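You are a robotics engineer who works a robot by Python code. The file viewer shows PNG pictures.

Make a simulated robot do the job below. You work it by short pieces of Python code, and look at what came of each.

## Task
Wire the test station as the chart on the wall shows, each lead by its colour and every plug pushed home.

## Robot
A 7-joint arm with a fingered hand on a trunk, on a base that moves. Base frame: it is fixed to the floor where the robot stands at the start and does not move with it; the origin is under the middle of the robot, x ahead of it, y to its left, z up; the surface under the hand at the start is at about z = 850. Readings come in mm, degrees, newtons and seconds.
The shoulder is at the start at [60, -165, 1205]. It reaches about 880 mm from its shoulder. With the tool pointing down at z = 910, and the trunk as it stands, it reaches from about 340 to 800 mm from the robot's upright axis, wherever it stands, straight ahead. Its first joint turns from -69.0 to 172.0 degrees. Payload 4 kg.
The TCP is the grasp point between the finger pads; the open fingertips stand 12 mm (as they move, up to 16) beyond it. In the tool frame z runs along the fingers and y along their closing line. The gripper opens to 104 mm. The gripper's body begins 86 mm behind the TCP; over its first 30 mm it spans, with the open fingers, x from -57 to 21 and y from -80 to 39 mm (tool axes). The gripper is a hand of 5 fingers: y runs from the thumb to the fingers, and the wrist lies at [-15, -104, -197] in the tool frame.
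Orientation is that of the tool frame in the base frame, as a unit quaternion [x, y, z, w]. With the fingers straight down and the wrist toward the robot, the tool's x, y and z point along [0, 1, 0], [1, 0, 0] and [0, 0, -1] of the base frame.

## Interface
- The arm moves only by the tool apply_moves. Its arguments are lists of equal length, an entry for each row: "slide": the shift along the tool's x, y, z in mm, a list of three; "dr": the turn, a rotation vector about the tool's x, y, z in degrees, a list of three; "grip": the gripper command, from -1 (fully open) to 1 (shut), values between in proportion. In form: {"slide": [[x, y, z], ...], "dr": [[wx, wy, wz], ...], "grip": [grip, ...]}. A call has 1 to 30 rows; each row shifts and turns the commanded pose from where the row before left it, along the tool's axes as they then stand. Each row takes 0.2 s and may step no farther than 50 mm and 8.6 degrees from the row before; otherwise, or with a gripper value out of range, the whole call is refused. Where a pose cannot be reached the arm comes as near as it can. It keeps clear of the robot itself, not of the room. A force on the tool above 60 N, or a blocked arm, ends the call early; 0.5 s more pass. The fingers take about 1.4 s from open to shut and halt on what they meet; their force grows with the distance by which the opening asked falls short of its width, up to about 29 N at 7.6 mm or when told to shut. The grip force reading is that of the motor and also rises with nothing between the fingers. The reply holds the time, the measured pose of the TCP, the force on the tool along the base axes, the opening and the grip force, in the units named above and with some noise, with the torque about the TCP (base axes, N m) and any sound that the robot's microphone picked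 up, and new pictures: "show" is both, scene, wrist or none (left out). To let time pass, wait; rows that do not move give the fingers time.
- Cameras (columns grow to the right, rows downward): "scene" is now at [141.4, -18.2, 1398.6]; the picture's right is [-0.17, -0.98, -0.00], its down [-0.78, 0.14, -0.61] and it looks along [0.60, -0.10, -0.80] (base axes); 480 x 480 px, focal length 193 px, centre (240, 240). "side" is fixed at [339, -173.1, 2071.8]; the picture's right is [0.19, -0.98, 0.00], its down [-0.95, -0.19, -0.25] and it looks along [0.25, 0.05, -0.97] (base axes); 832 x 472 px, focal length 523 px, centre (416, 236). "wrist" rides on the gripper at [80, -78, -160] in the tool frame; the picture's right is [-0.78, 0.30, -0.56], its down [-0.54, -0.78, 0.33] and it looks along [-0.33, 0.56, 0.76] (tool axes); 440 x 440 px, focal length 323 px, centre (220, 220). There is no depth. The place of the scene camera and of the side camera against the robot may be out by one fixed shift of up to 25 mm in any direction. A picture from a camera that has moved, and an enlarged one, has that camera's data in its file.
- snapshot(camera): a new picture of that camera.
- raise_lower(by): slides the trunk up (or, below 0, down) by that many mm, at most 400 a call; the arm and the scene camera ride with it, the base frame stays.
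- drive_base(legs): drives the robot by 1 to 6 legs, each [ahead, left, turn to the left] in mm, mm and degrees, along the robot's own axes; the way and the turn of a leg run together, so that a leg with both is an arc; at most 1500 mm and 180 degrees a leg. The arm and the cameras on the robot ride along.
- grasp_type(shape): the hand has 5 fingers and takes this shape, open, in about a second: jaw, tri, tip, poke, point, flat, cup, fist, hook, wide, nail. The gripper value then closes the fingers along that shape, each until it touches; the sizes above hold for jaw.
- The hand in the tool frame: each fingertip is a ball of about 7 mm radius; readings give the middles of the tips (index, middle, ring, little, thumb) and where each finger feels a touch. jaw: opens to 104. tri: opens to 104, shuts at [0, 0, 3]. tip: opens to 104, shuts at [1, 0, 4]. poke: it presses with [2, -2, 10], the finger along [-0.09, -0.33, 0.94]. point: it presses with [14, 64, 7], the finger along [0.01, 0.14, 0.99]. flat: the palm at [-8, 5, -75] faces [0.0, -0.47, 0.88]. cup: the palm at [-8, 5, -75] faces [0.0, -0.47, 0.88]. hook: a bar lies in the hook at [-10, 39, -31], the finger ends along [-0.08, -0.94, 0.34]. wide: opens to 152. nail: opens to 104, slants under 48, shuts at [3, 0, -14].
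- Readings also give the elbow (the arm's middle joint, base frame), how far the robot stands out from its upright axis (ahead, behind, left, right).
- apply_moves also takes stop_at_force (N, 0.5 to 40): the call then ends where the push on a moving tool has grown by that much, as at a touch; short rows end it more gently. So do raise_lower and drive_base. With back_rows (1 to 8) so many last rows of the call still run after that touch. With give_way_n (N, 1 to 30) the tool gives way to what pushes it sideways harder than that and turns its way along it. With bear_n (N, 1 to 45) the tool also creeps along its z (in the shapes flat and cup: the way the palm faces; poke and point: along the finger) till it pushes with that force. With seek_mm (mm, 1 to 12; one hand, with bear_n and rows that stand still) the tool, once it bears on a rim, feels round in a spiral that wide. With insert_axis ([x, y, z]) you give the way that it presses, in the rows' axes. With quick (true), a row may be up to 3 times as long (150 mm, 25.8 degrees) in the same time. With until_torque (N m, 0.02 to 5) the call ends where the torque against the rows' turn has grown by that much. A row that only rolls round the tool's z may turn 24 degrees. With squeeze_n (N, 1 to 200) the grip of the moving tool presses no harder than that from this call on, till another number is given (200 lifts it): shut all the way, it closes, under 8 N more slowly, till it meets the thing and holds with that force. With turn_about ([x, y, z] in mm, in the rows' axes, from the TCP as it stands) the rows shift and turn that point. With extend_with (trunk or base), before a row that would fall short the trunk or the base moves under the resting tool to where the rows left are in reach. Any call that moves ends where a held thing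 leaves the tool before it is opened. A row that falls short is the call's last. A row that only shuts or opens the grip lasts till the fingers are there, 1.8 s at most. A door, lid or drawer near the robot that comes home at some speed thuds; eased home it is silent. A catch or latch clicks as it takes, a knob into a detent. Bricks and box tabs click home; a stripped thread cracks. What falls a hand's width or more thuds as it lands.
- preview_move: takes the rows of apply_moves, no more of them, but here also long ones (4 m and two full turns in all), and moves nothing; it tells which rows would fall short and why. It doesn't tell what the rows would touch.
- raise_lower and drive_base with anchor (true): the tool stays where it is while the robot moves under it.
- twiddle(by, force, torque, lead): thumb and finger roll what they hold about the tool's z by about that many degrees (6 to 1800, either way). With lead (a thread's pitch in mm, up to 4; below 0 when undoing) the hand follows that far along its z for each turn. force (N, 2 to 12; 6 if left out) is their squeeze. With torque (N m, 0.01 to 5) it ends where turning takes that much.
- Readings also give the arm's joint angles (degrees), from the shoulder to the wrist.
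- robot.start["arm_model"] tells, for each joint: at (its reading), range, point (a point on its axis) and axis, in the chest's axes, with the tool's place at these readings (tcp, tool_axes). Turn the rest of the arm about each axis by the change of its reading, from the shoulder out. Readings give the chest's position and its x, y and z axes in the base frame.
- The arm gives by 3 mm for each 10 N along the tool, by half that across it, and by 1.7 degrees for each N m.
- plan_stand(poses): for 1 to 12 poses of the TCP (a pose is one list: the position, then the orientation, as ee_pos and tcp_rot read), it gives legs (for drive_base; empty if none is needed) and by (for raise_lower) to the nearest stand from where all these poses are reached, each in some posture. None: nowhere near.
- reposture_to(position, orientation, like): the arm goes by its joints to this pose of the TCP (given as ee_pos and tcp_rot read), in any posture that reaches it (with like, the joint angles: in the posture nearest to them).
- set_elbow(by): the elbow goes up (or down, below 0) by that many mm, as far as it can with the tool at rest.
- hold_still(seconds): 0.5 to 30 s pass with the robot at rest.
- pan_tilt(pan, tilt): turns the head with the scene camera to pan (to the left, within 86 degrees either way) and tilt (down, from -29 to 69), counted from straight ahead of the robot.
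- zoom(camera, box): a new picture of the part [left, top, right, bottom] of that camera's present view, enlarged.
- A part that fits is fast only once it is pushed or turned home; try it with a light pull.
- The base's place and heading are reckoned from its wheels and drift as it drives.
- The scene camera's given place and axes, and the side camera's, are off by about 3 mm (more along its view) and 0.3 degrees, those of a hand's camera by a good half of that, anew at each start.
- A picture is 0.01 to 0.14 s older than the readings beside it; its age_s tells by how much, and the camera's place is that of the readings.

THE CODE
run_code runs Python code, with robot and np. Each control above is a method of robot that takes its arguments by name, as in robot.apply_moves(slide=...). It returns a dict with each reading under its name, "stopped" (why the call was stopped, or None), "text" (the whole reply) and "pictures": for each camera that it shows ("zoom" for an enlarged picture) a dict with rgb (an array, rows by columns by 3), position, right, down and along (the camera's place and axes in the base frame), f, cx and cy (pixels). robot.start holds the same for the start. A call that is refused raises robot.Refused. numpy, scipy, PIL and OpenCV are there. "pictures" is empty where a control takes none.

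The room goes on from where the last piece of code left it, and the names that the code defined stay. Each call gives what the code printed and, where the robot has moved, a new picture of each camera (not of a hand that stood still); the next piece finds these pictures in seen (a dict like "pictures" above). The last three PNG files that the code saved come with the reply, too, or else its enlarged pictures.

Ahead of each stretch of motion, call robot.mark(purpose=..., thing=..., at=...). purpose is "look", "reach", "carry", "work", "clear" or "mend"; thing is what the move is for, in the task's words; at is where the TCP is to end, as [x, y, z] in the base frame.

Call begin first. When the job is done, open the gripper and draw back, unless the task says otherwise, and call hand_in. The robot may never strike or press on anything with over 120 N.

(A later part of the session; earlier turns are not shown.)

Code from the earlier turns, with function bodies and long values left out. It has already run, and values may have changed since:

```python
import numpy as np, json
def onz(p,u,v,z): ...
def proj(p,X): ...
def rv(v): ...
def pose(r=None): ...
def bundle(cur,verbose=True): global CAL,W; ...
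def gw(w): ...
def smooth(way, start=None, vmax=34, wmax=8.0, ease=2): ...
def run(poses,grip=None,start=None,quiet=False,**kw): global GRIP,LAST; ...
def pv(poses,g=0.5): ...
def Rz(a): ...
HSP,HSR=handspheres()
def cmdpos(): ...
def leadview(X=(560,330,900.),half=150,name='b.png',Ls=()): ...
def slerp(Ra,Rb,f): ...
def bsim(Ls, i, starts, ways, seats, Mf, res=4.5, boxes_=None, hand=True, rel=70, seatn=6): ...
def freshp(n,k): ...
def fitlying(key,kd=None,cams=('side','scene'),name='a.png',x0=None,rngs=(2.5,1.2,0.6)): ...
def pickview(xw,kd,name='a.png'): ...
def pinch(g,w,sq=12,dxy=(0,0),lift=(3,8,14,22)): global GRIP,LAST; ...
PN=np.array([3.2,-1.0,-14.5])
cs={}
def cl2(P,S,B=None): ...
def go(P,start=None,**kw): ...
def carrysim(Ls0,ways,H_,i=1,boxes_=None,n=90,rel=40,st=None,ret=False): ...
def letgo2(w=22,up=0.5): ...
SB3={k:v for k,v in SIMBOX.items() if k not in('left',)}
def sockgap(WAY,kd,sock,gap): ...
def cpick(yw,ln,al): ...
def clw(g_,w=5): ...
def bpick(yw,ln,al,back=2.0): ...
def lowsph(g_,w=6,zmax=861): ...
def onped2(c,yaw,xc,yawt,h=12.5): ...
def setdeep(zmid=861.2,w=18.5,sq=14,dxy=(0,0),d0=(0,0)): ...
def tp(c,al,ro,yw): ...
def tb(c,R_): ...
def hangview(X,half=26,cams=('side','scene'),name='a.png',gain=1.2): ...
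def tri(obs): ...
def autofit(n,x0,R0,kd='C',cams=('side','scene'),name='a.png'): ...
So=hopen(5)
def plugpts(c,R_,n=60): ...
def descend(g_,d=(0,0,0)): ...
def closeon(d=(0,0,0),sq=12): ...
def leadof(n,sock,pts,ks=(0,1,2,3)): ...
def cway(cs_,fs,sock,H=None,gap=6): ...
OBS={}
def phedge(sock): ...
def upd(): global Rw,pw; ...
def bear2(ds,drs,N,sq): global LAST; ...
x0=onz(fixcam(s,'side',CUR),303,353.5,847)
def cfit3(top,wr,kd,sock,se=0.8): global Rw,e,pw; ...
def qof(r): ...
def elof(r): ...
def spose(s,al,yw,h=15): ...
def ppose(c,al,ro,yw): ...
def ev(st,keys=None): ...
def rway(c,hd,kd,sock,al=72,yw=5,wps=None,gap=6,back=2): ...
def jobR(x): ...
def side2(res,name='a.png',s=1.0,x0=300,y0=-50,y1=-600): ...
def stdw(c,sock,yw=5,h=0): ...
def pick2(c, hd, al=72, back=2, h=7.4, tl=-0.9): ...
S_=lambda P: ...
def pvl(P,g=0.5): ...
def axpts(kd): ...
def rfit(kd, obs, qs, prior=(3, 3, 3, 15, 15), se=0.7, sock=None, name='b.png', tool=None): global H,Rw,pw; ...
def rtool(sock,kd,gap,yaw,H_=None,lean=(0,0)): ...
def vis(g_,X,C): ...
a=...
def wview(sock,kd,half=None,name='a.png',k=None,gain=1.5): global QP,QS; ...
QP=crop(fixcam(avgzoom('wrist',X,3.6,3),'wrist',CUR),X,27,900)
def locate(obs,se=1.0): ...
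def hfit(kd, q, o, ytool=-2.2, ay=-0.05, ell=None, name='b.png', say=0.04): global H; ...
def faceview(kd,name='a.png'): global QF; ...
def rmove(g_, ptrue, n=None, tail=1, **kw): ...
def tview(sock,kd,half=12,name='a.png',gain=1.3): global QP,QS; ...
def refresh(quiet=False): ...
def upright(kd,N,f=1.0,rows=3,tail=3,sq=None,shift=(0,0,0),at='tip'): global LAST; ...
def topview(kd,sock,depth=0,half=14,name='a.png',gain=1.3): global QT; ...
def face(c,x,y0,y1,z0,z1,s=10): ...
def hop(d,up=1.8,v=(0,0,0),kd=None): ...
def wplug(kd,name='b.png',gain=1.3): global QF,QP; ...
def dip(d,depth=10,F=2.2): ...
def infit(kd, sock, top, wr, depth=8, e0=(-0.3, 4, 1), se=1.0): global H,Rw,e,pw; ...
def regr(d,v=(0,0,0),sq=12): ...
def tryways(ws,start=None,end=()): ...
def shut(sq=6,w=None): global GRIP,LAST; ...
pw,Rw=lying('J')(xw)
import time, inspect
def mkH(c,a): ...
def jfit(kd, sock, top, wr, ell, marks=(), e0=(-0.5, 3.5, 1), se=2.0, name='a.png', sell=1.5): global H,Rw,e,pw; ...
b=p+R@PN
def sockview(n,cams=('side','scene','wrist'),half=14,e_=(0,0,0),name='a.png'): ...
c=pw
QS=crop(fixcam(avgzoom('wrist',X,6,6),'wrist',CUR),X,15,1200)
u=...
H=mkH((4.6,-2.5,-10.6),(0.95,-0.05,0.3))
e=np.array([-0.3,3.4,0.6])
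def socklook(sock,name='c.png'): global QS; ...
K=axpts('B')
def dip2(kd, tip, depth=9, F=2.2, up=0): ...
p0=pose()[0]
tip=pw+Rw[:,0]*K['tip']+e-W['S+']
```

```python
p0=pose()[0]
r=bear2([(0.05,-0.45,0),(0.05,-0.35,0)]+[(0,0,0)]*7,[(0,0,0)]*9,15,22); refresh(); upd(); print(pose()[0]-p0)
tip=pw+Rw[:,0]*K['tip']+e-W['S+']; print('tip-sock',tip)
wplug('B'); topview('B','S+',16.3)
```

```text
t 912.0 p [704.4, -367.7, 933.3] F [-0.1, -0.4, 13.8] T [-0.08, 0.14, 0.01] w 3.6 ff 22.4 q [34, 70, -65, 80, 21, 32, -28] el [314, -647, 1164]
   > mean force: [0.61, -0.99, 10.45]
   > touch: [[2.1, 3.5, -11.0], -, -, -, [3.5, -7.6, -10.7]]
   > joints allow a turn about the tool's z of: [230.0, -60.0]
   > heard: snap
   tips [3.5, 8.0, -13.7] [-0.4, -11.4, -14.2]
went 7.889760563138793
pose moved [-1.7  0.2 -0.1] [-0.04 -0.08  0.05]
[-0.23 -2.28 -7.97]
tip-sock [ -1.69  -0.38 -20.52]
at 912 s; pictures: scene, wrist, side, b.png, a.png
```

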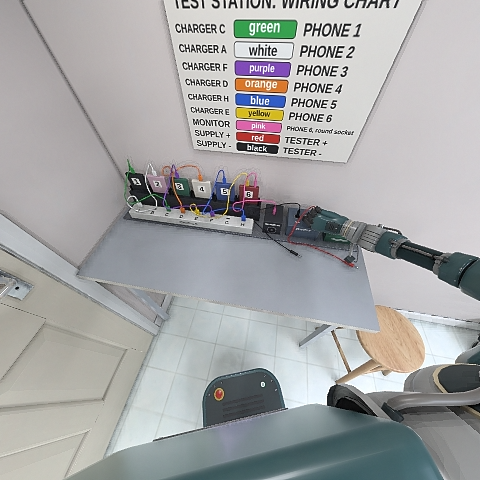

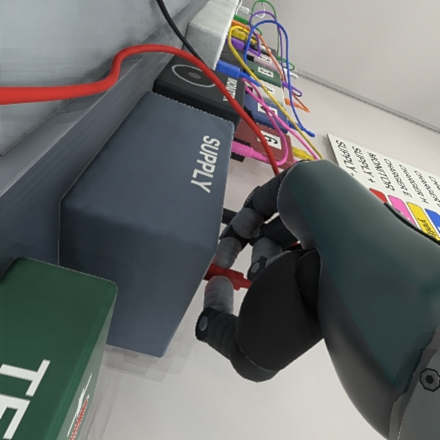

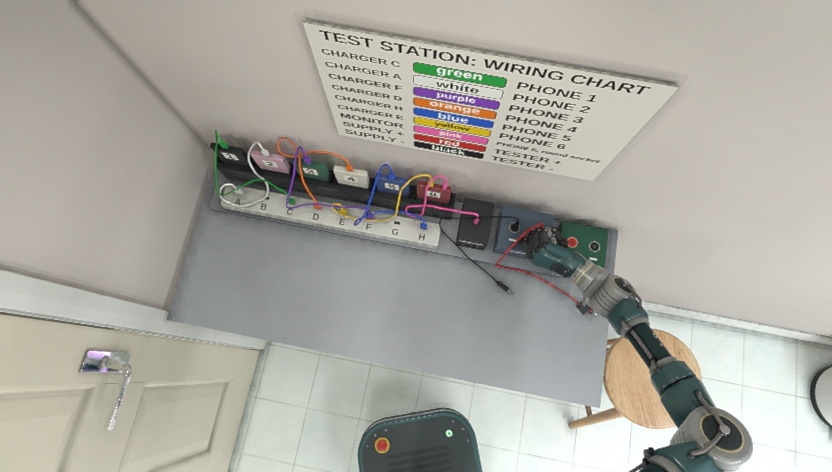

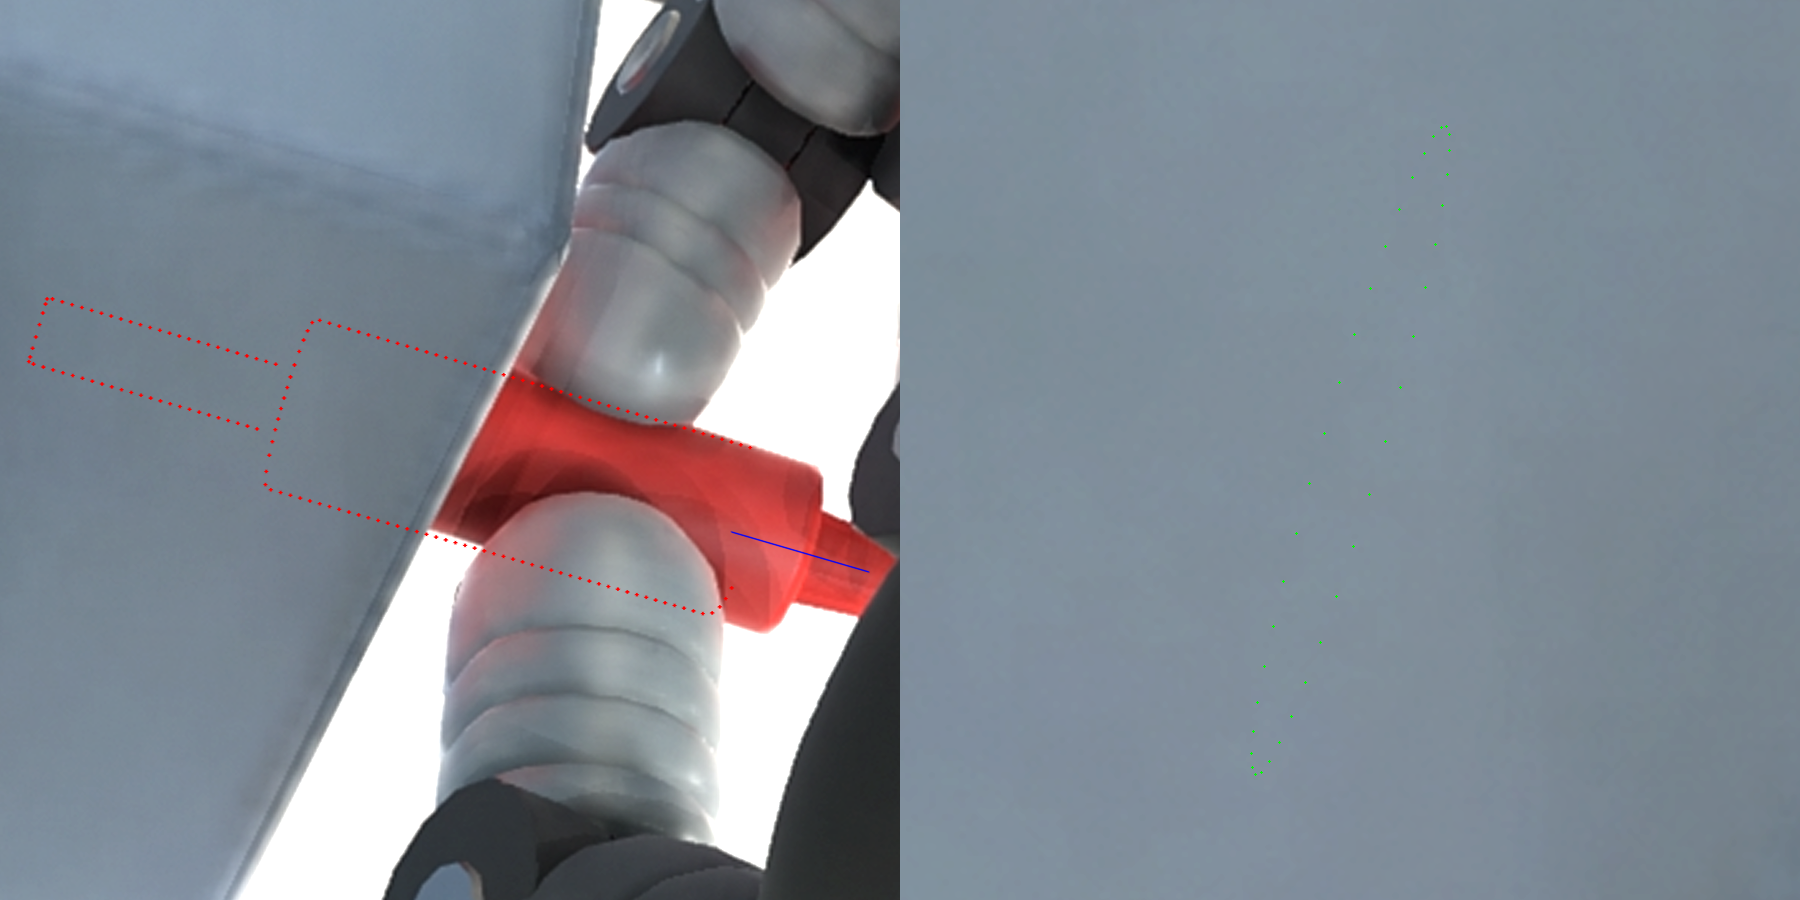

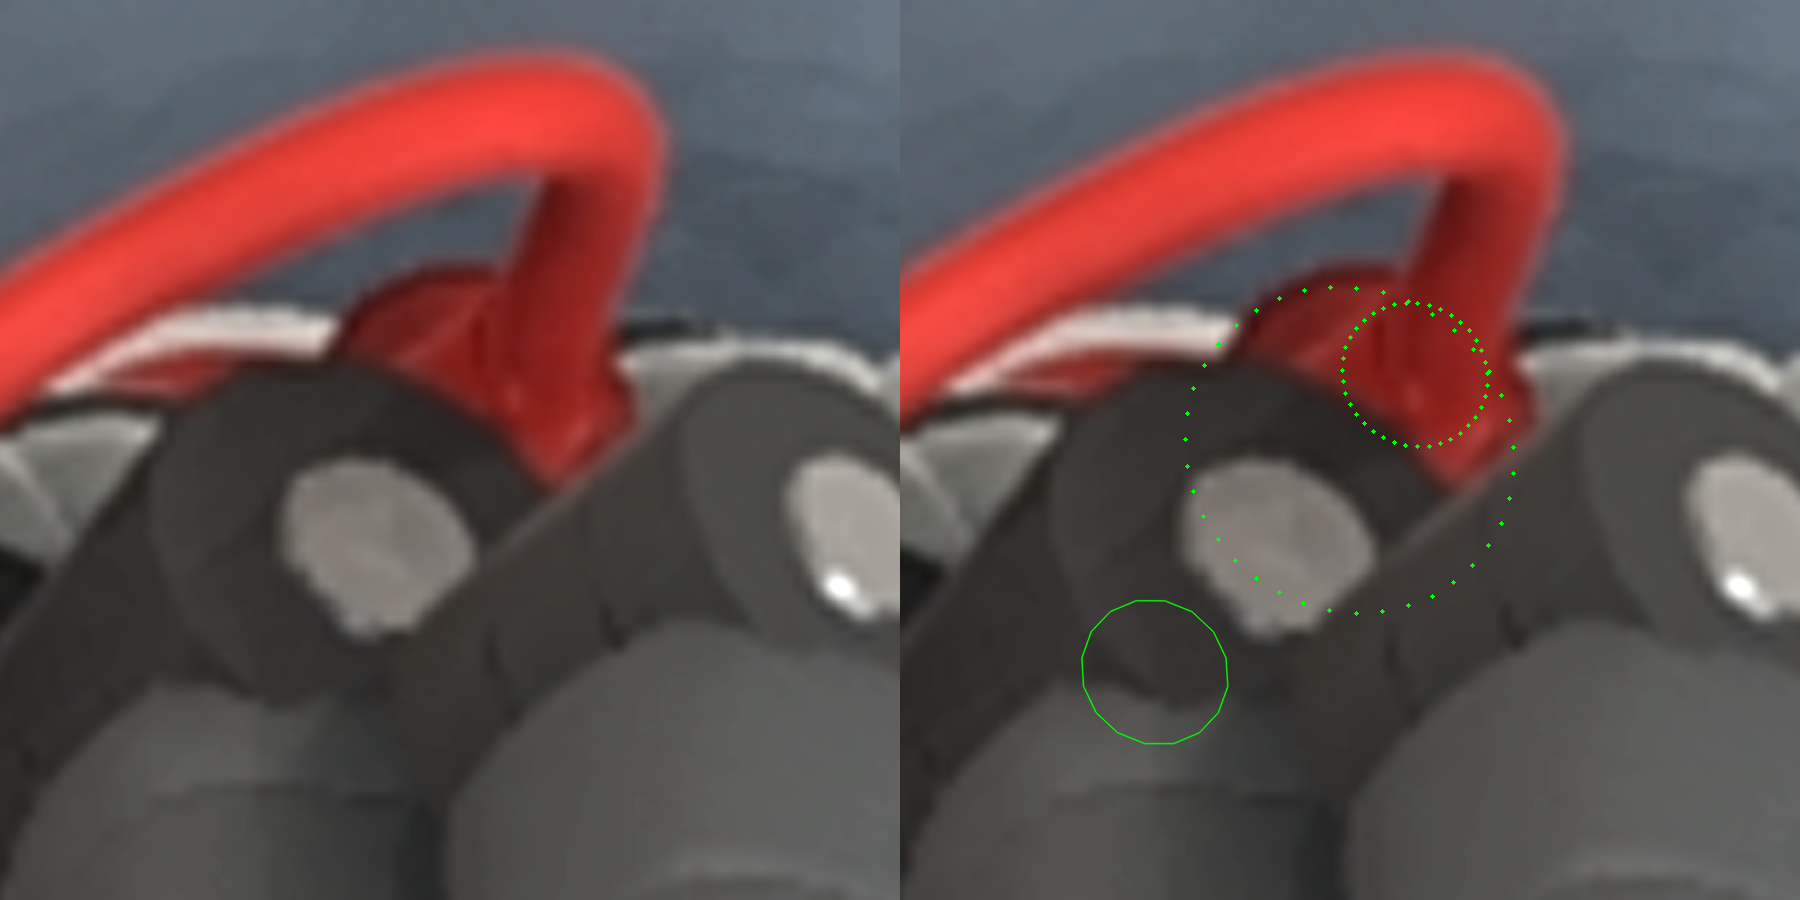

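```python
robot.mark(purpose='clear',thing='red plug in SUPPLY +',at=[665,-380,950])
r=letgo2(21,up=2.0); refresh()
leadview((600,-430,870),170)
for cam in ('side','scene'):
    q=cs[cam+'q']; print(cam,proj(q,np.array([545,-536,855.])))
```

```text
unloaded [1.5, 0.8, 4.2]
t 914.3 p [702.1, -365.7, 933.2] F [0.2, -0.1, 0.3] T [0.04, -0.02, -0.01] w 22.1 ff 0.0 q [34, 71, -65, 81, 22, 32, -28] el [311, -649, 1168]
   > mean force: [-0.22, -0.03, 0.99]
   > joints allow a turn about the tool's z of: [230.0, -60.0]
   tips [2.2, 17.7, -14.6] [2.8, -18.8, -15.0]
pose moved [ 0.8 -0.8 -0.6] [ 0.   -0.07 -0.15]
side [682.28 648.  ]
scene [707.02 629.63]
at 914 s; pictures: scene, wrist, side, b.png
```

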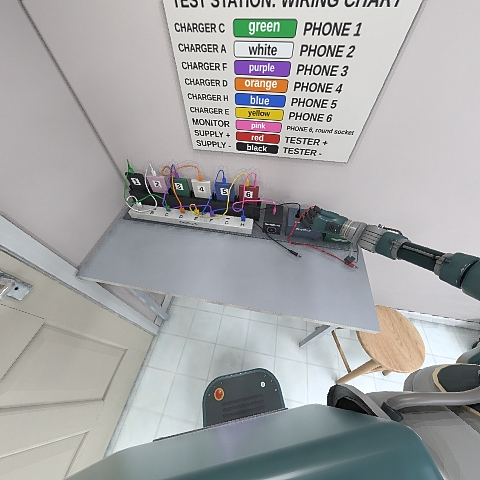

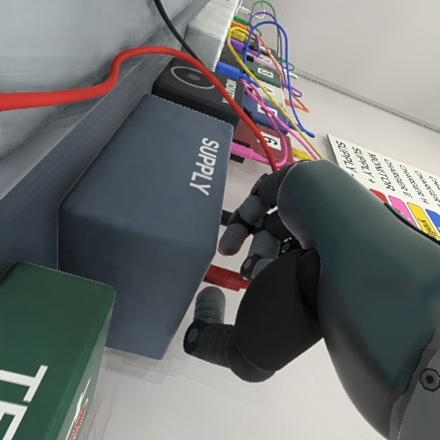

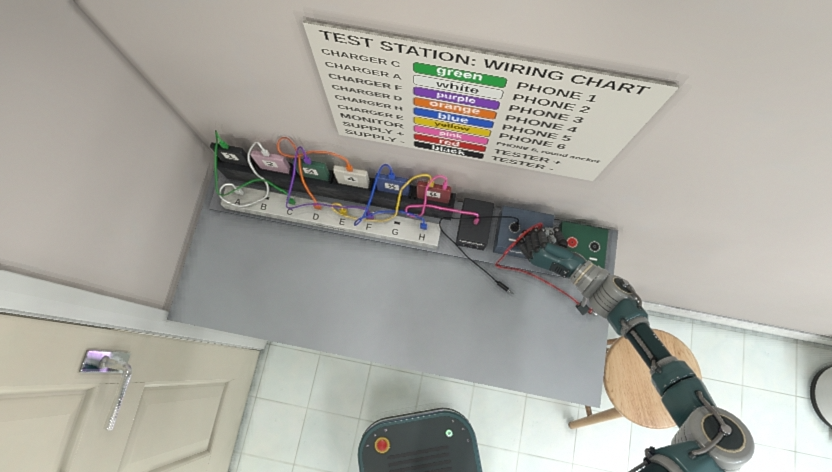

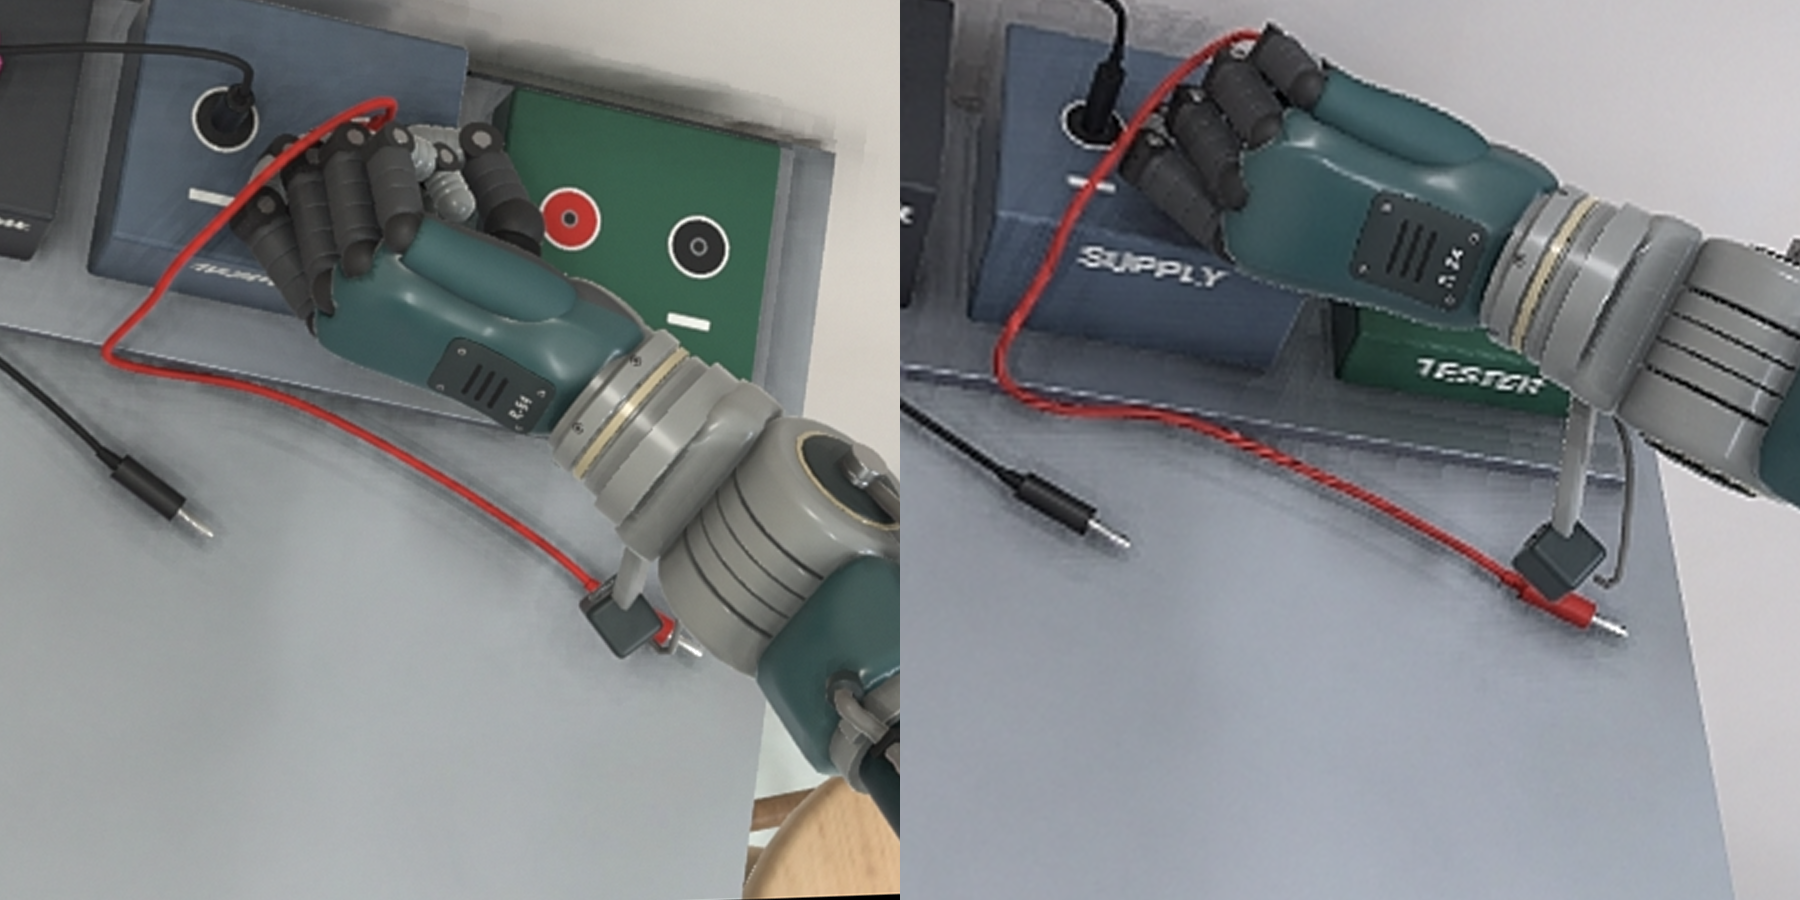

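```python
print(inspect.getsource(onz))
q=cs['sceneq']; a=onz(q,(727,633),855.2); b=onz(q,(622,585),855.2); u=(a-b)/np.linalg.norm(a-b); c=a-u*30.3; x0=np.r_[c[:2],np.degrees(np.arctan2(u[1],u[0]))]; print(a,b,x0)
xr=fitlying('red2','B',cams=('scene',),x0=x0,name='a.png')
q=cs['sideq']; a=onz(q,(213,536),855.2); b=onz(q,(120,465),855.2); u=(a-b)/np.linalg.norm(a-b); c=a-u*30.3; x0=np.r_[c[:2],np.degrees(np.arctan2(u[1],u[0]))]
xb=fitlying('black2','B',x0=x0,name='b.png')
print(HSP[np.argsort(-HSP[:,0])[:4]],HSR[np.argsort(-HSP[:,0])[:4]], HSP[np.argsort(HSP[:,2])[:6]],HSR[np.argsort(HSP[:,2])[:6]])
OBS['red']=np.array([[692,-370,z] for z in range(921,996,5)]+[[690-y*1.0,-370+y*0.7,995-y*0.6] for y in range(0,90,5)])
for al in (72,68,64,60):
    g=pick2(xr,xr[2],al,4.5); Hh=mkH((5.7,-2.7,-10.2),(np.sin(np.radians(al)),-0.07,np.cos(np.radians(al))))
    print(al,'wrist',(g[0]+g[1]@[-15,-104,-197]).round(),cl2([g],So,SB3))
    for s,yw in (('T+',10),('T-',17)):
        t=rtool(s,'B',-20.5,yw,Hh); print('   ',s,'cam',(t[0]+t[1]@[80,-78,-160]).round(),cl2([t],So,SB3))
```

```text
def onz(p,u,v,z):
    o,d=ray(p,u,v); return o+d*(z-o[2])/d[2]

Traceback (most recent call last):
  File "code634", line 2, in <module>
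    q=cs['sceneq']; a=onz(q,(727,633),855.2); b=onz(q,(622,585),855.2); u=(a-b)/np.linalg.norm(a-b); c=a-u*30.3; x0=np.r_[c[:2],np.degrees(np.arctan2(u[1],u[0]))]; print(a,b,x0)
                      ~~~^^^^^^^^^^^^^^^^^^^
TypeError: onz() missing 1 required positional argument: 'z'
at 914 s; pictures: none, as the robot has not moved
```

```python
q=cs['sceneq']; a=onz(q,727,633,855.2); b=onz(q,622,585,855.2); u=(a-b)/np.linalg.norm(a-b); c=a-u*30.3; x0=np.r_[c[:2],np.degrees(np.arctan2(u[1],u[0]))]; print(a,b,x0)
xr=fitlying('red2','B',cams=('scene',),x0=x0,name='a.png')
q=cs['sideq']; a=onz(q,213,536,855.2); b=onz(q,120,465,855.2); u=(a-b)/np.linalg.norm(a-b); c=a-u*30.3; x0=np.r_[c[:2],np.degrees(np.arctan2(u[1],u[0]))]
xb=fitlying('black2','B',x0=x0,name='b.png')
print(HSP[np.argsort(-HSP[:,0])[:4]],HSR[np.argsort(-HSP[:,0])[:4]], HSP[np.argsort(HSP[:,2])[:6]],HSR[np.argsort(HSP[:,2])[:6]])
OBS['red']=np.array([[692,-370,z] for z in range(921,996,5)]+[[690-y*1.0,-370+y*0.7,995-y*0.6] for y in range(0,90,5)])
for al in (72,68,64,60):
    g=pick2(xr,xr[2],al,4.5); Hh=mkH((5.7,-2.7,-10.2),(np.sin(np.radians(al)),-0.07,np.cos(np.radians(al))))
    print(al,'wrist',(g[0]+g[1]@[-15,-104,-197]).round(),cl2([g],So,SB3))
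    for s,yw in (('T+',10),('T-',17)):
        t=rtool(s,'B',-20.5,yw,Hh); print('   ',s,'cam',(t[0]+t[1]@[80,-78,-160]).round(),cl2([t],So,SB3))
```

```text
[ 544.56 -544.28  855.2 ] [ 559.89 -502.26  855.2 ] [ 554.95 -515.81 -110.04]
red2 [ 554.65 -516.15 -111.15] was [ 554.95 -515.81 -110.04] fit 0.84
black2 [ 566.4  -321.56 -116.14] was [ 566.59 -321.56 -116.77] fit 0.55
[[  86.    -88.   -174.  ]
 [  70.    -88.   -174.  ]
 [  53.33  -88.   -174.  ]
 [  36.67  -88.   -174.  ]] [18.  7.  7.  7.] [[ -15.   -104.   -197.  ]
 [  20.    -88.   -174.  ]
 [  53.33  -88.   -174.  ]
 [  70.    -88.   -174.  ]
 [  36.67  -88.   -174.  ]
 [  86.    -88.   -174.  ]] [58.  7.  7.  7.  7. 18.]
72 wrist [ 681. -482. 1024.] {'table': (-0.6, 0, [3, -19, -14]), 'board': (8.4, 0, [2, -44, -18])}
    T+ cam [ 543. -559.  870.] {'table': (0.0, 0, [86, -88, -174]), 'sup': (1.9, 0, [3, 47, -38]), 'tes': (2.8, 0, [2, -44, -18])}
    T- cam [ 556. -628.  870.] {'tes': (3.6, 0, [2, -32, -16])}
68 wrist [ 685. -472. 1019.] {'table': (-0.6, 0, [3, -19, -14]), 'wall': (14.8, 0, [-15, -104, -197]), 'board': (8.3, 0, [2, -44, -18])}
    T+ cam [ 542. -560.  882.] {'table': (12.7, 0, [86, -88, -174]), 'sup': (1.9, 0, [3, 47, -38]), 'tes': (3.2, 0, [2, -44, -18])}
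    T- cam [ 555. -630.  882.] {'tes': (3.9, 0, [2, -32, -16])}
64 wrist [ 689. -461. 1013.] {'table': (-0.5, 0, [3, -19, -14]), 'wall': (10.8, 0, [-15, -104, -197]), 'board': (8.2, 0, [2, -44, -18])}
    T+ cam [ 541. -561.  894.] {'sup': (1.9, 0, [3, 47, -38]), 'tes': (3.6, 0, [2, -44, -18])}
    T- cam [ 555. -630.  894.] {'tes': (4.2, 0, [2, -32, -16])}
60 wrist [ 693. -451. 1006.] {'table': (-1.6, 0, [-31, 23, -34]), 'wall': (7.0, 0, [-15, -104, -197]), 'board': (8.1, 0, [2, -44, -18])}
    T+ cam [ 542. -561.  905.] {'sup': (1.8, 0, [3, 47, -38]), 'tes': (4.0, 0, [2, -44, -18])}
    T- cam [ 556. -631.  905.] {'tes': (4.4, 0, [2, -32, -16])}
at 914 s; pictures: a.png, b.png
```

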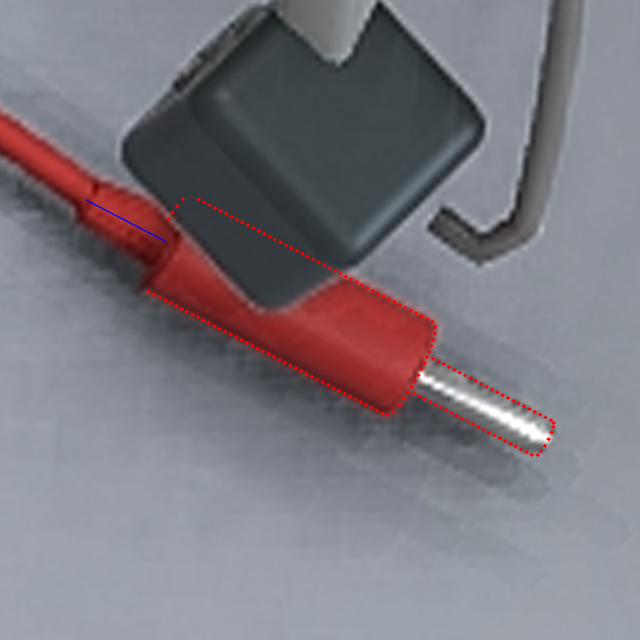

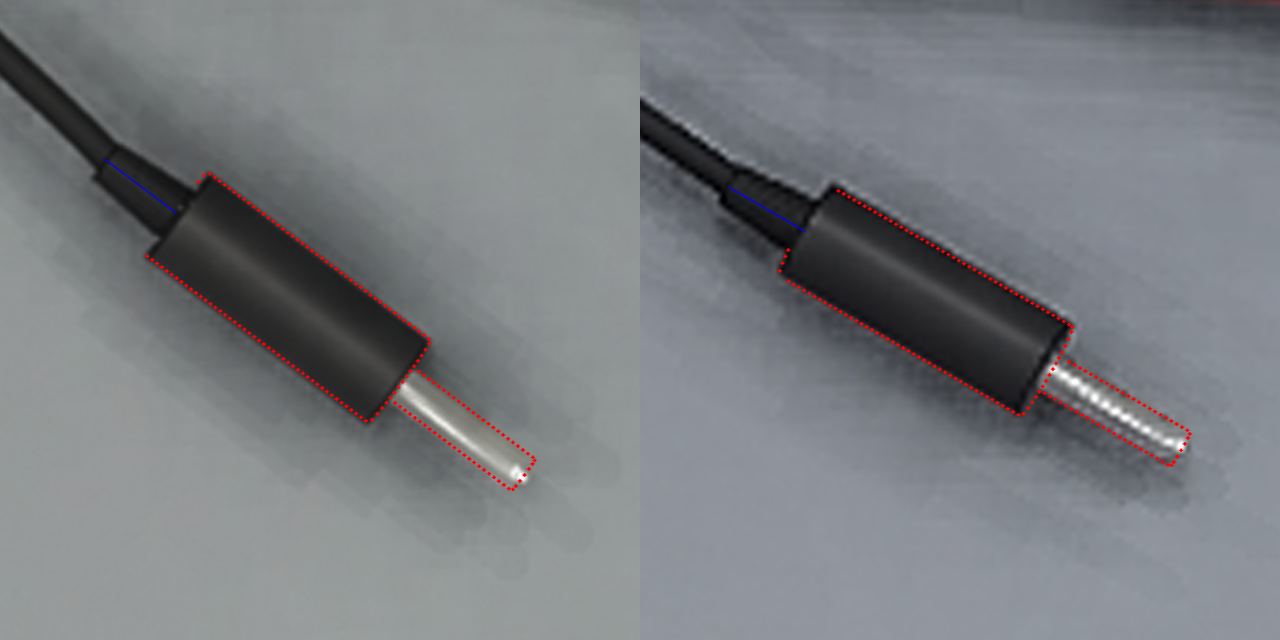

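```python
p,R=pose(); g=pick2(xr-[-0.5,2.2,0],xr[2],70,4.5); print(g[0],(g[0]+g[1]@[-15,-104,-197]).round())
pp=lambda c,R_:(np.array(c,float)-R_@PN,R_)
ws=[[(p-R[:,2]*42+[0,0,4],R),pp((615,-420,970),slerp(R,g[1],0.25)),pp((570,-480,945),slerp(R,g[1],0.7)),(g[0]+[0,0,45],g[1]),(g[0]+[0,0,26],g[1])]]
tryways(ws,end=[g])
P=smooth(ws[0]); print(np.array([(a+b@[-15,-104,-197]) for a,b in P[::3]]).round())
Hh=mkH((5.7,-2.7,-10.2),(np.sin(np.radians(70)),-0.07,np.cos(np.radians(70))))
for yw in (22,28):
    t=rtool('T+','B',4.5,yw,Hh); t2=rtool('T+','B',-20.5,yw,Hh)
    w2=[g,(g[0]+[0,0,25],g[1]),pp((580,-505,925),slerp(g[1],t[1],0.35)),pp((640,-480,955),slerp(g[1],t[1],0.8)),(t[0]+[-10,-4,12],t[1]),t,t2]
    P2=smooth(w2,start=P[-1]); print(yw,cl2(P2[8:],So,SB3),pv(P+P2))
```

```text
[ 554.55 -515.97  843.22] [ 684. -479. 1022.]
0 18 {} every row is in reach
[[ 551. -530.  999.]
 [ 525. -559. 1062.]
 [ 561. -565. 1125.]
 [ 599. -555. 1145.]
 [ 644. -522. 1133.]
 [ 681. -484. 1083.]]
22 {'sup': (9.8, 9, [3, 47, -38]), 'tes': (3.0, 9, [2, -44, -18])} every row is in reach
28 {'sup': (14.4, 9, [3, 47, -38]), 'tes': (3.0, 9, [2, -44, -18])} every row is in reach
at 914 s; pictures: scene, wrist, side
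```

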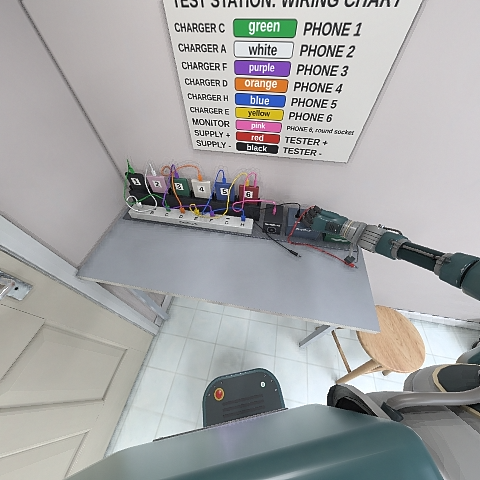

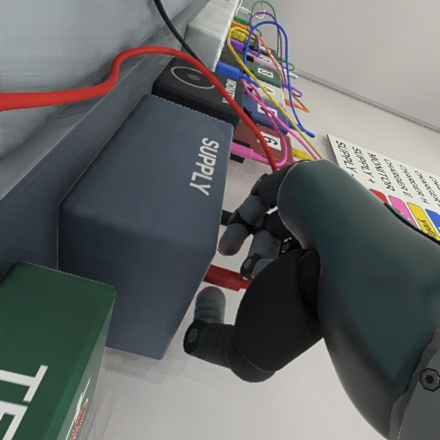

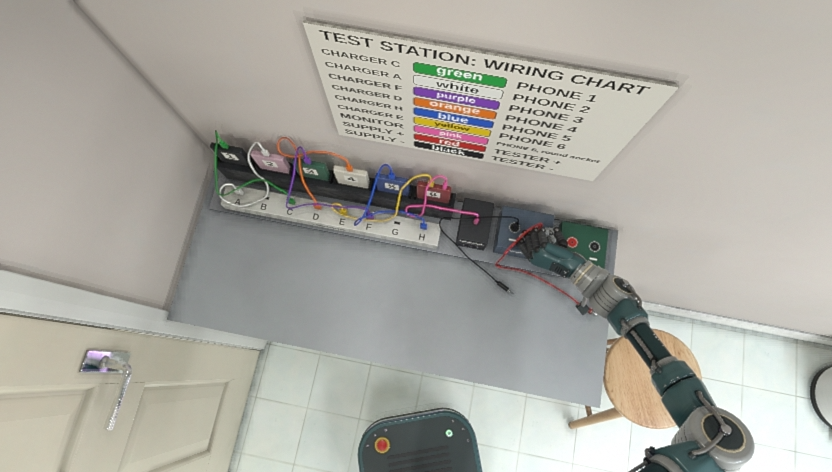

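```python
robot.mark(purpose='reach',thing='red lead, second plug',at=g[0].round().tolist())
r=go(P+[P[-1]],grip=gw(21))
refresh(); xw2=fitlying('red2','B',cams=('wrist',),x0=xr-[-0.5,2.2,0],name='b.png'); pickview(xw2,'B')
```

```text
t 918.4 p [555.6, -517.6, 869.8] F [-0.5, -0.1, -0.5] T [-0.02, -0.01, 0.02] w 22.1 ff 0.1 q [62, 55, -82, 55, -82, 108, 48] el [399, -562, 1171]
   > joints allow a turn about the tool's z of: [110.0, -240.0]
   tips [2.2, 17.7, -14.6] [2.8, -18.8, -15.0]
   err [ 1.05 -1.63  0.58] [-0.09  0.18  0.35]
pose moved [-0.7  0.2 -1.1] [ 0.09 -0.07 -0.02]
red2 [ 554.83 -518.91 -111.29] was [ 555.15 -518.35 -111.15] fit 0.64
at 918 s; pictures: scene, wrist, side, b.png, a.png
```

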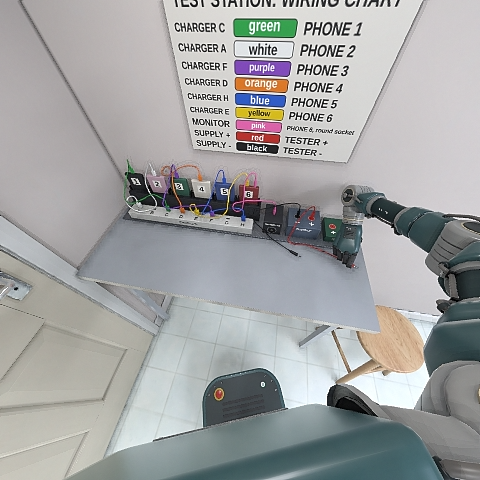

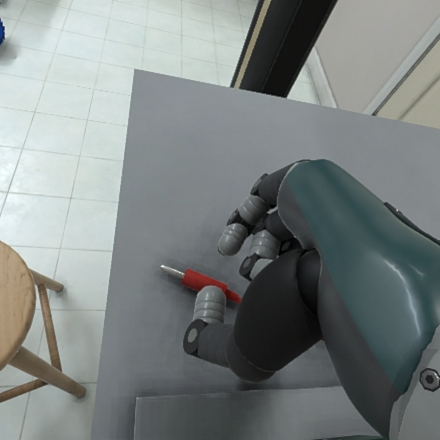

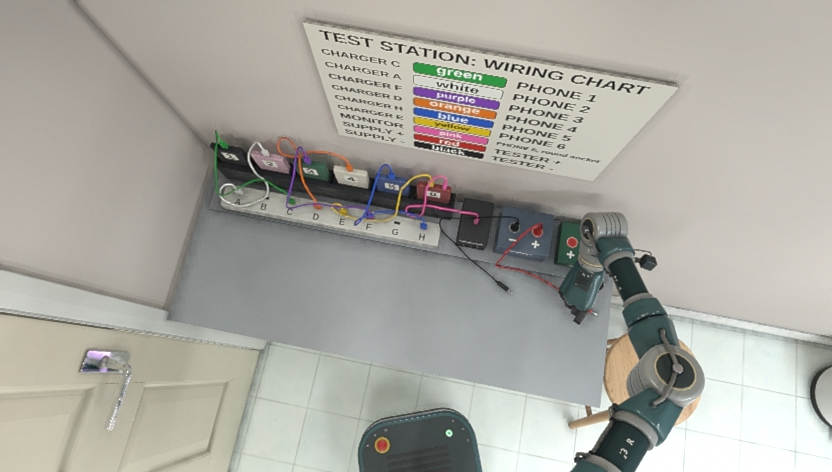

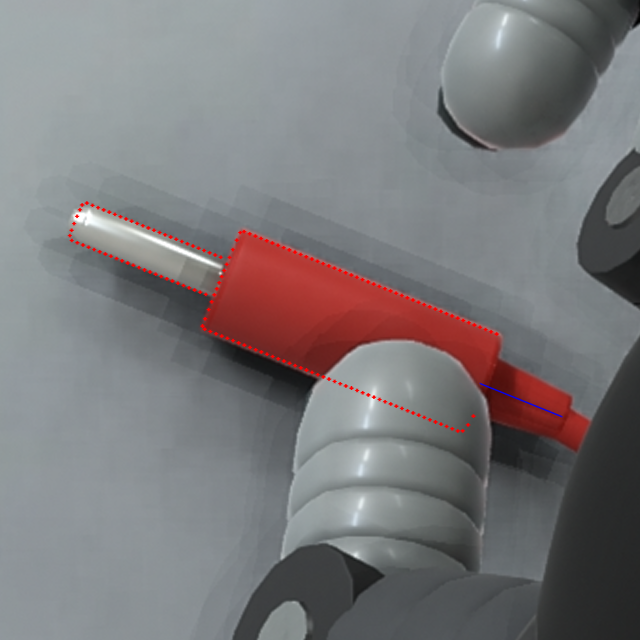

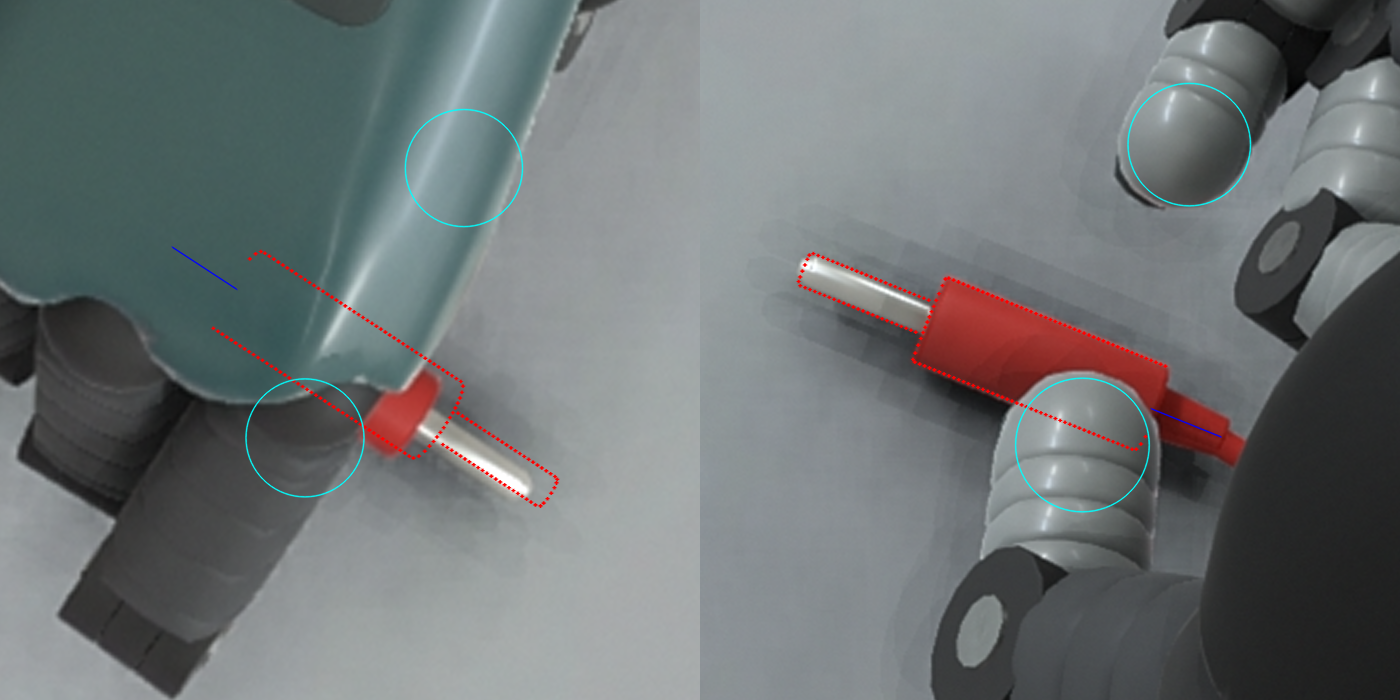

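```python
xw=xw2; g=pick2(xw,xw[2],70,4.5)
robot.mark(purpose='reach',thing='red lead, second plug',at=g[0].round().tolist())
p,R=pinch(g,21,sq=6,lift=None); pc=cmdpos()
robot.mark(purpose='carry',thing='red lead, second plug to TESTER +',at=[703,-455,926])
r=run([(pc+[0,0,h],R) for h in (0,3,9,17,25)],start=(pc,R),squeeze_n=10)
refresh(); H=mkH((5.4,-2.7,-10.3),(0.94,-0.05,0.34)); upd(); wplug('B')
```

```text
t 920.8 p [554.5, -517.5, 844.2] F [0.2, -0.4, 0.6] T [0.02, 0.01, -0.05] w 22.1 ff 0.1 q [60, 52, -83, 51, -82, 106, 46] el [400, -554, 1161]
   > touch: [-, -, -, -, [-2.1, -21.2, -7.4]]
   > joints allow a turn about the tool's z of: [110.0, -240.0]
   > stopped in row 8: the force on the tool changed by as much as was asked; the commanded pose now lies on the row's line, as far along as the tool got
   tips [2.2, 17.7, -14.6] [3.8, -18.3, -16.1]
   err [ 0.27 -0.97  3.48] [ 0.12  0.12 -0.1 ]
t 922.7 p [554.9, -517.6, 843.1] F [1.2, -0.6, 2.3] T [-0.01, 0.0, -0.03] w 5.9 ff 2.6 q [60, 52, -83, 51, -82, 106, 46] el [398, -553, 1160]
   > mean force: [0.12, -0.09, 2.05]
   > touch: [[3.0, 2.9, -12.0], -, -, -, [1.8, -7.1, -14.1]]
   > joints allow a turn about the tool's z of: [110.0, -240.0]
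   tips [4.2, 8.7, -13.8] [3.2, -12.5, -16.0]
t 924.2 p [554.4, -516.6, 868.1] F [0.4, 0.3, 1.1] T [-0.01, 0.0, 0.02] w 5.8 ff 4.2 q [61, 55, -82, 55, -82, 108, 49] el [397, -565, 1170]
   > touch: [[2.2, 3.3, -13.7], -, -, -, [1.7, -6.5, -14.1]]
   > joints allow a turn about the tool's z of: [110.0, -240.0]
   tips [3.2, 7.6, -13.5] [3.0, -13.5, -15.1]
   err [-0.66  0.6  -0.11] [0. 0. 0.]
pose moved [-0.7  0.5  1.1] [-0.12  0.07  0.05]
at 924 s; pictures: scene, wrist, side, b.png
```

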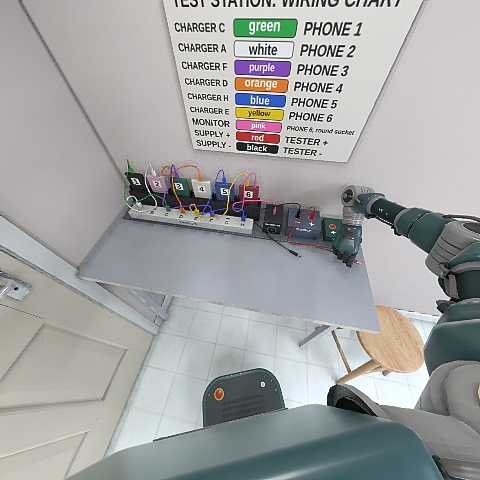

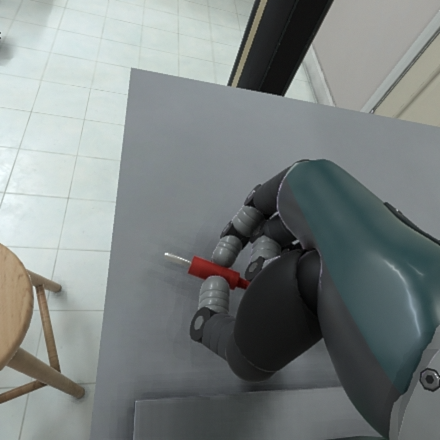

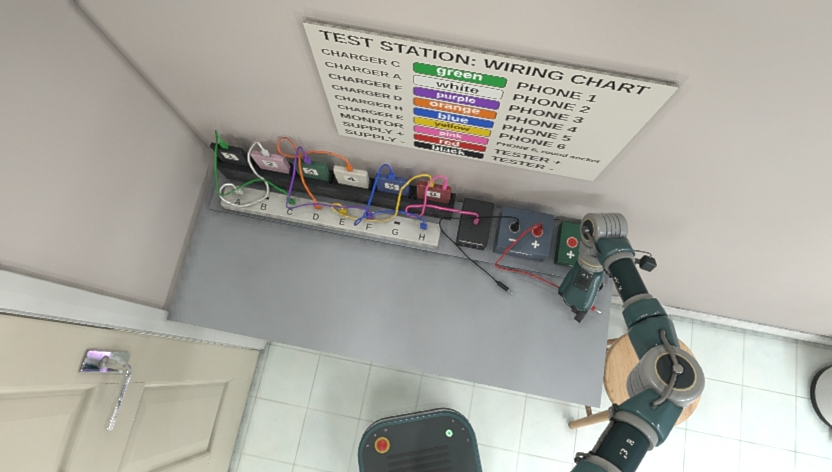

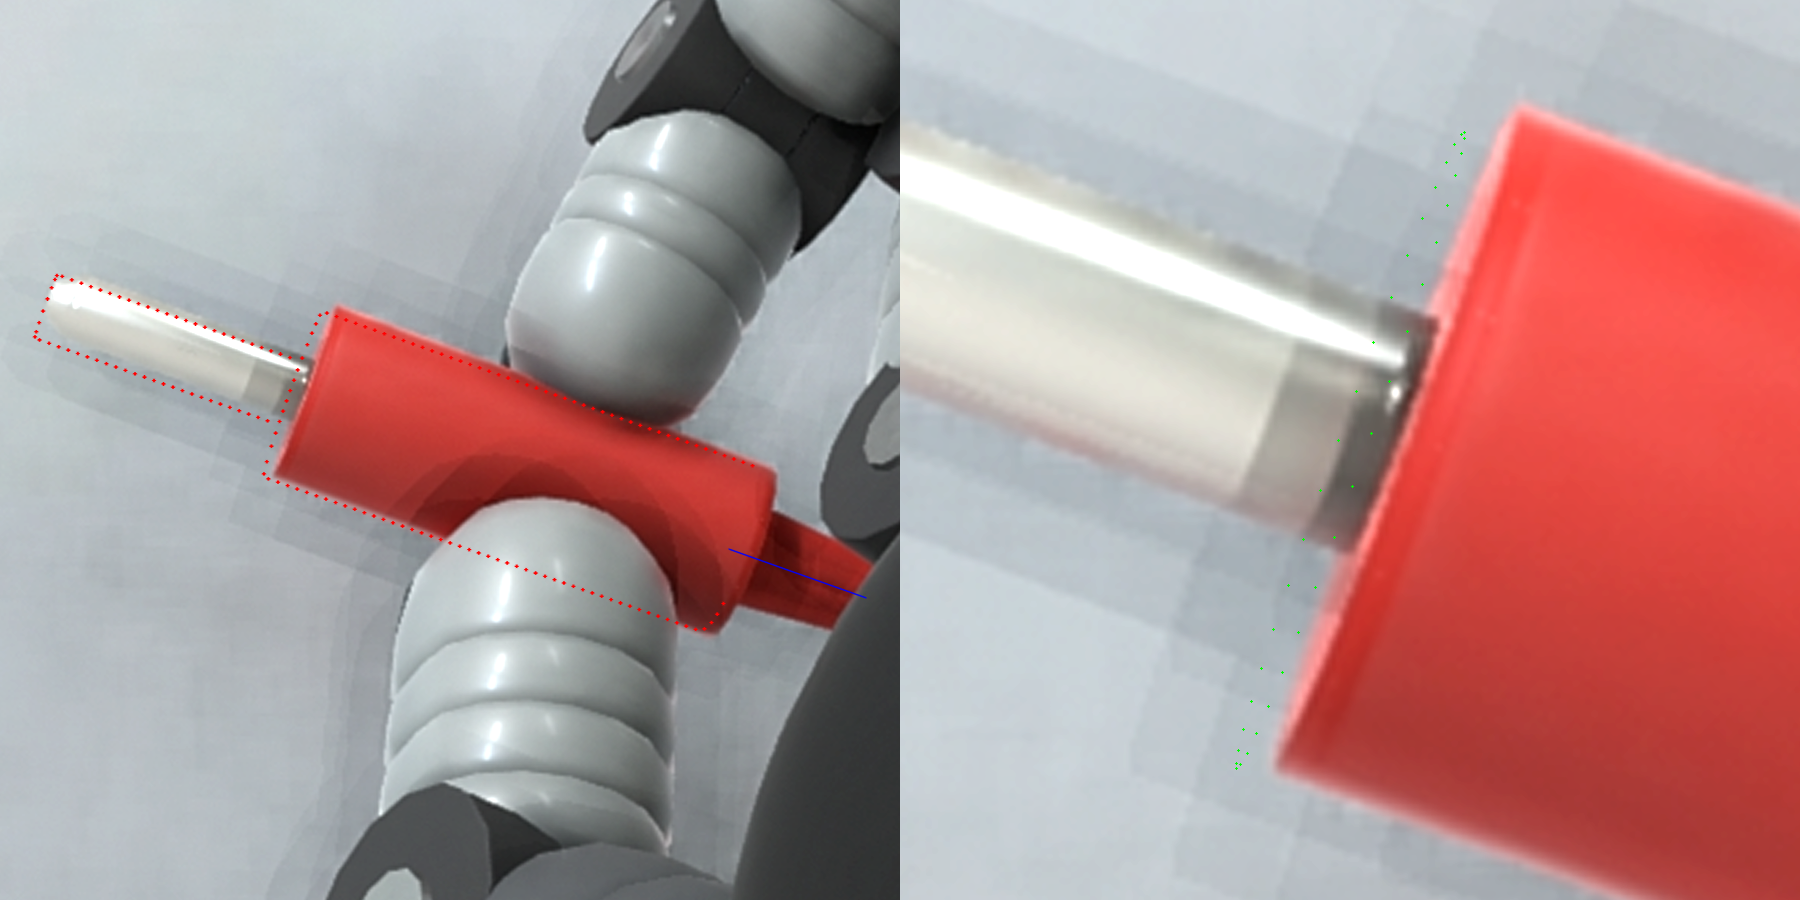

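```python
hfit('B',QP,dict(tip=(47,298),front=(306,389),rear=(745,553)),ytool=-2.4,ell=2.0,say=0.1)
def first(n,i,sock,yw,wps):
    Ls=[];st=[];ws=[];se=[]
    for k in (0,1,2,3):
        L=freshp(n,k); c,Rp=L.plug(i); g_,H_,way,seat=rway(c,np.degrees(np.arctan2(Rp[1,0],Rp[0,0])),L.k[i],sock,72,yw,wps); Ls.append(L); st.append(g_); ws.append(way); se.append(seat)
    b,o=bsim(Ls,i,st,ws,se,300,boxes_=SB3,rel=70); return [b.get(j) for j in range(b.B)]
LR=first('red',0,'S+',17,[((560,-470,912),58,135,0),((590,-435,960),43,180,5),((645,-395,982),28,228,12)])
e=np.array([-0.8,3.3,0.3]); p,R=pose(); Ws=[]
pc_=lambda c,R_:(np.array(c,float)-R_@H[0],R_)
for yw,w1,w2 in ((25,(580,-505,925),(640,-480,955)),(25,(560,-470,935),(630,-450,975)),(25,(590,-540,925),(660,-520,955))):
    t=rtool('T+','B',4.5,yw); t2=rtool('T+','B',-16,yw)
    Ws.append([pc_(w1,slerp(R,t[1],0.35)),pc_(w2,slerp(R,t[1],0.8)),(t[0]+[-10,-4,12],t[1]),t,t2])
t0=time.time(); tr,P0,P1,M,tch=carrysim(LR,Ws,H,i=1,boxes_=SB3); print(time.time()-t0)
side2([(np.array([np.r_[xb[:2],855]]*4),np.array([Rz(xb[2])]*4),P1[k],tr[k],tch[k],dict(n='red',i=1,sock='T+')) for k in range(3)],s=1.1,y0=-150)
```

```text
H [  5.03  -2.73 -11.35] [ 0.94 -0.03  0.35] face angle 1.6 res [ 0.3 -0.4  0.3  1.1 -0.5 -0.7 -0.8  0.2 -0.3]
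1.784858226776123
red 1 T+ [([566, -322, 855], [-116, 0]), ([566, -322, 855], [-116, 0]), ([566, -322, 855], [-116, 0]), ([566, -322, 855], [-116, 0])] [ 0.  0.  3. 35.]
red 1 T+ [([566, -322, 855], [-116, 0]), ([566, -322, 855], [-116, 0]), ([566, -322, 855], [-116, 0]), ([566, -322, 855], [-116, 0])] [ 0.  0.  0. 53.]
red 1 T+ [([566, -322, 855], [-116, 0]), ([566, -322, 855], [-116, 0]), ([566, -322, 855], [-116, 0]), ([566, -322, 855], [-116, 0])] [33.  0. 46. 67.]
at 924 s; pictures: b.png, a.png
```

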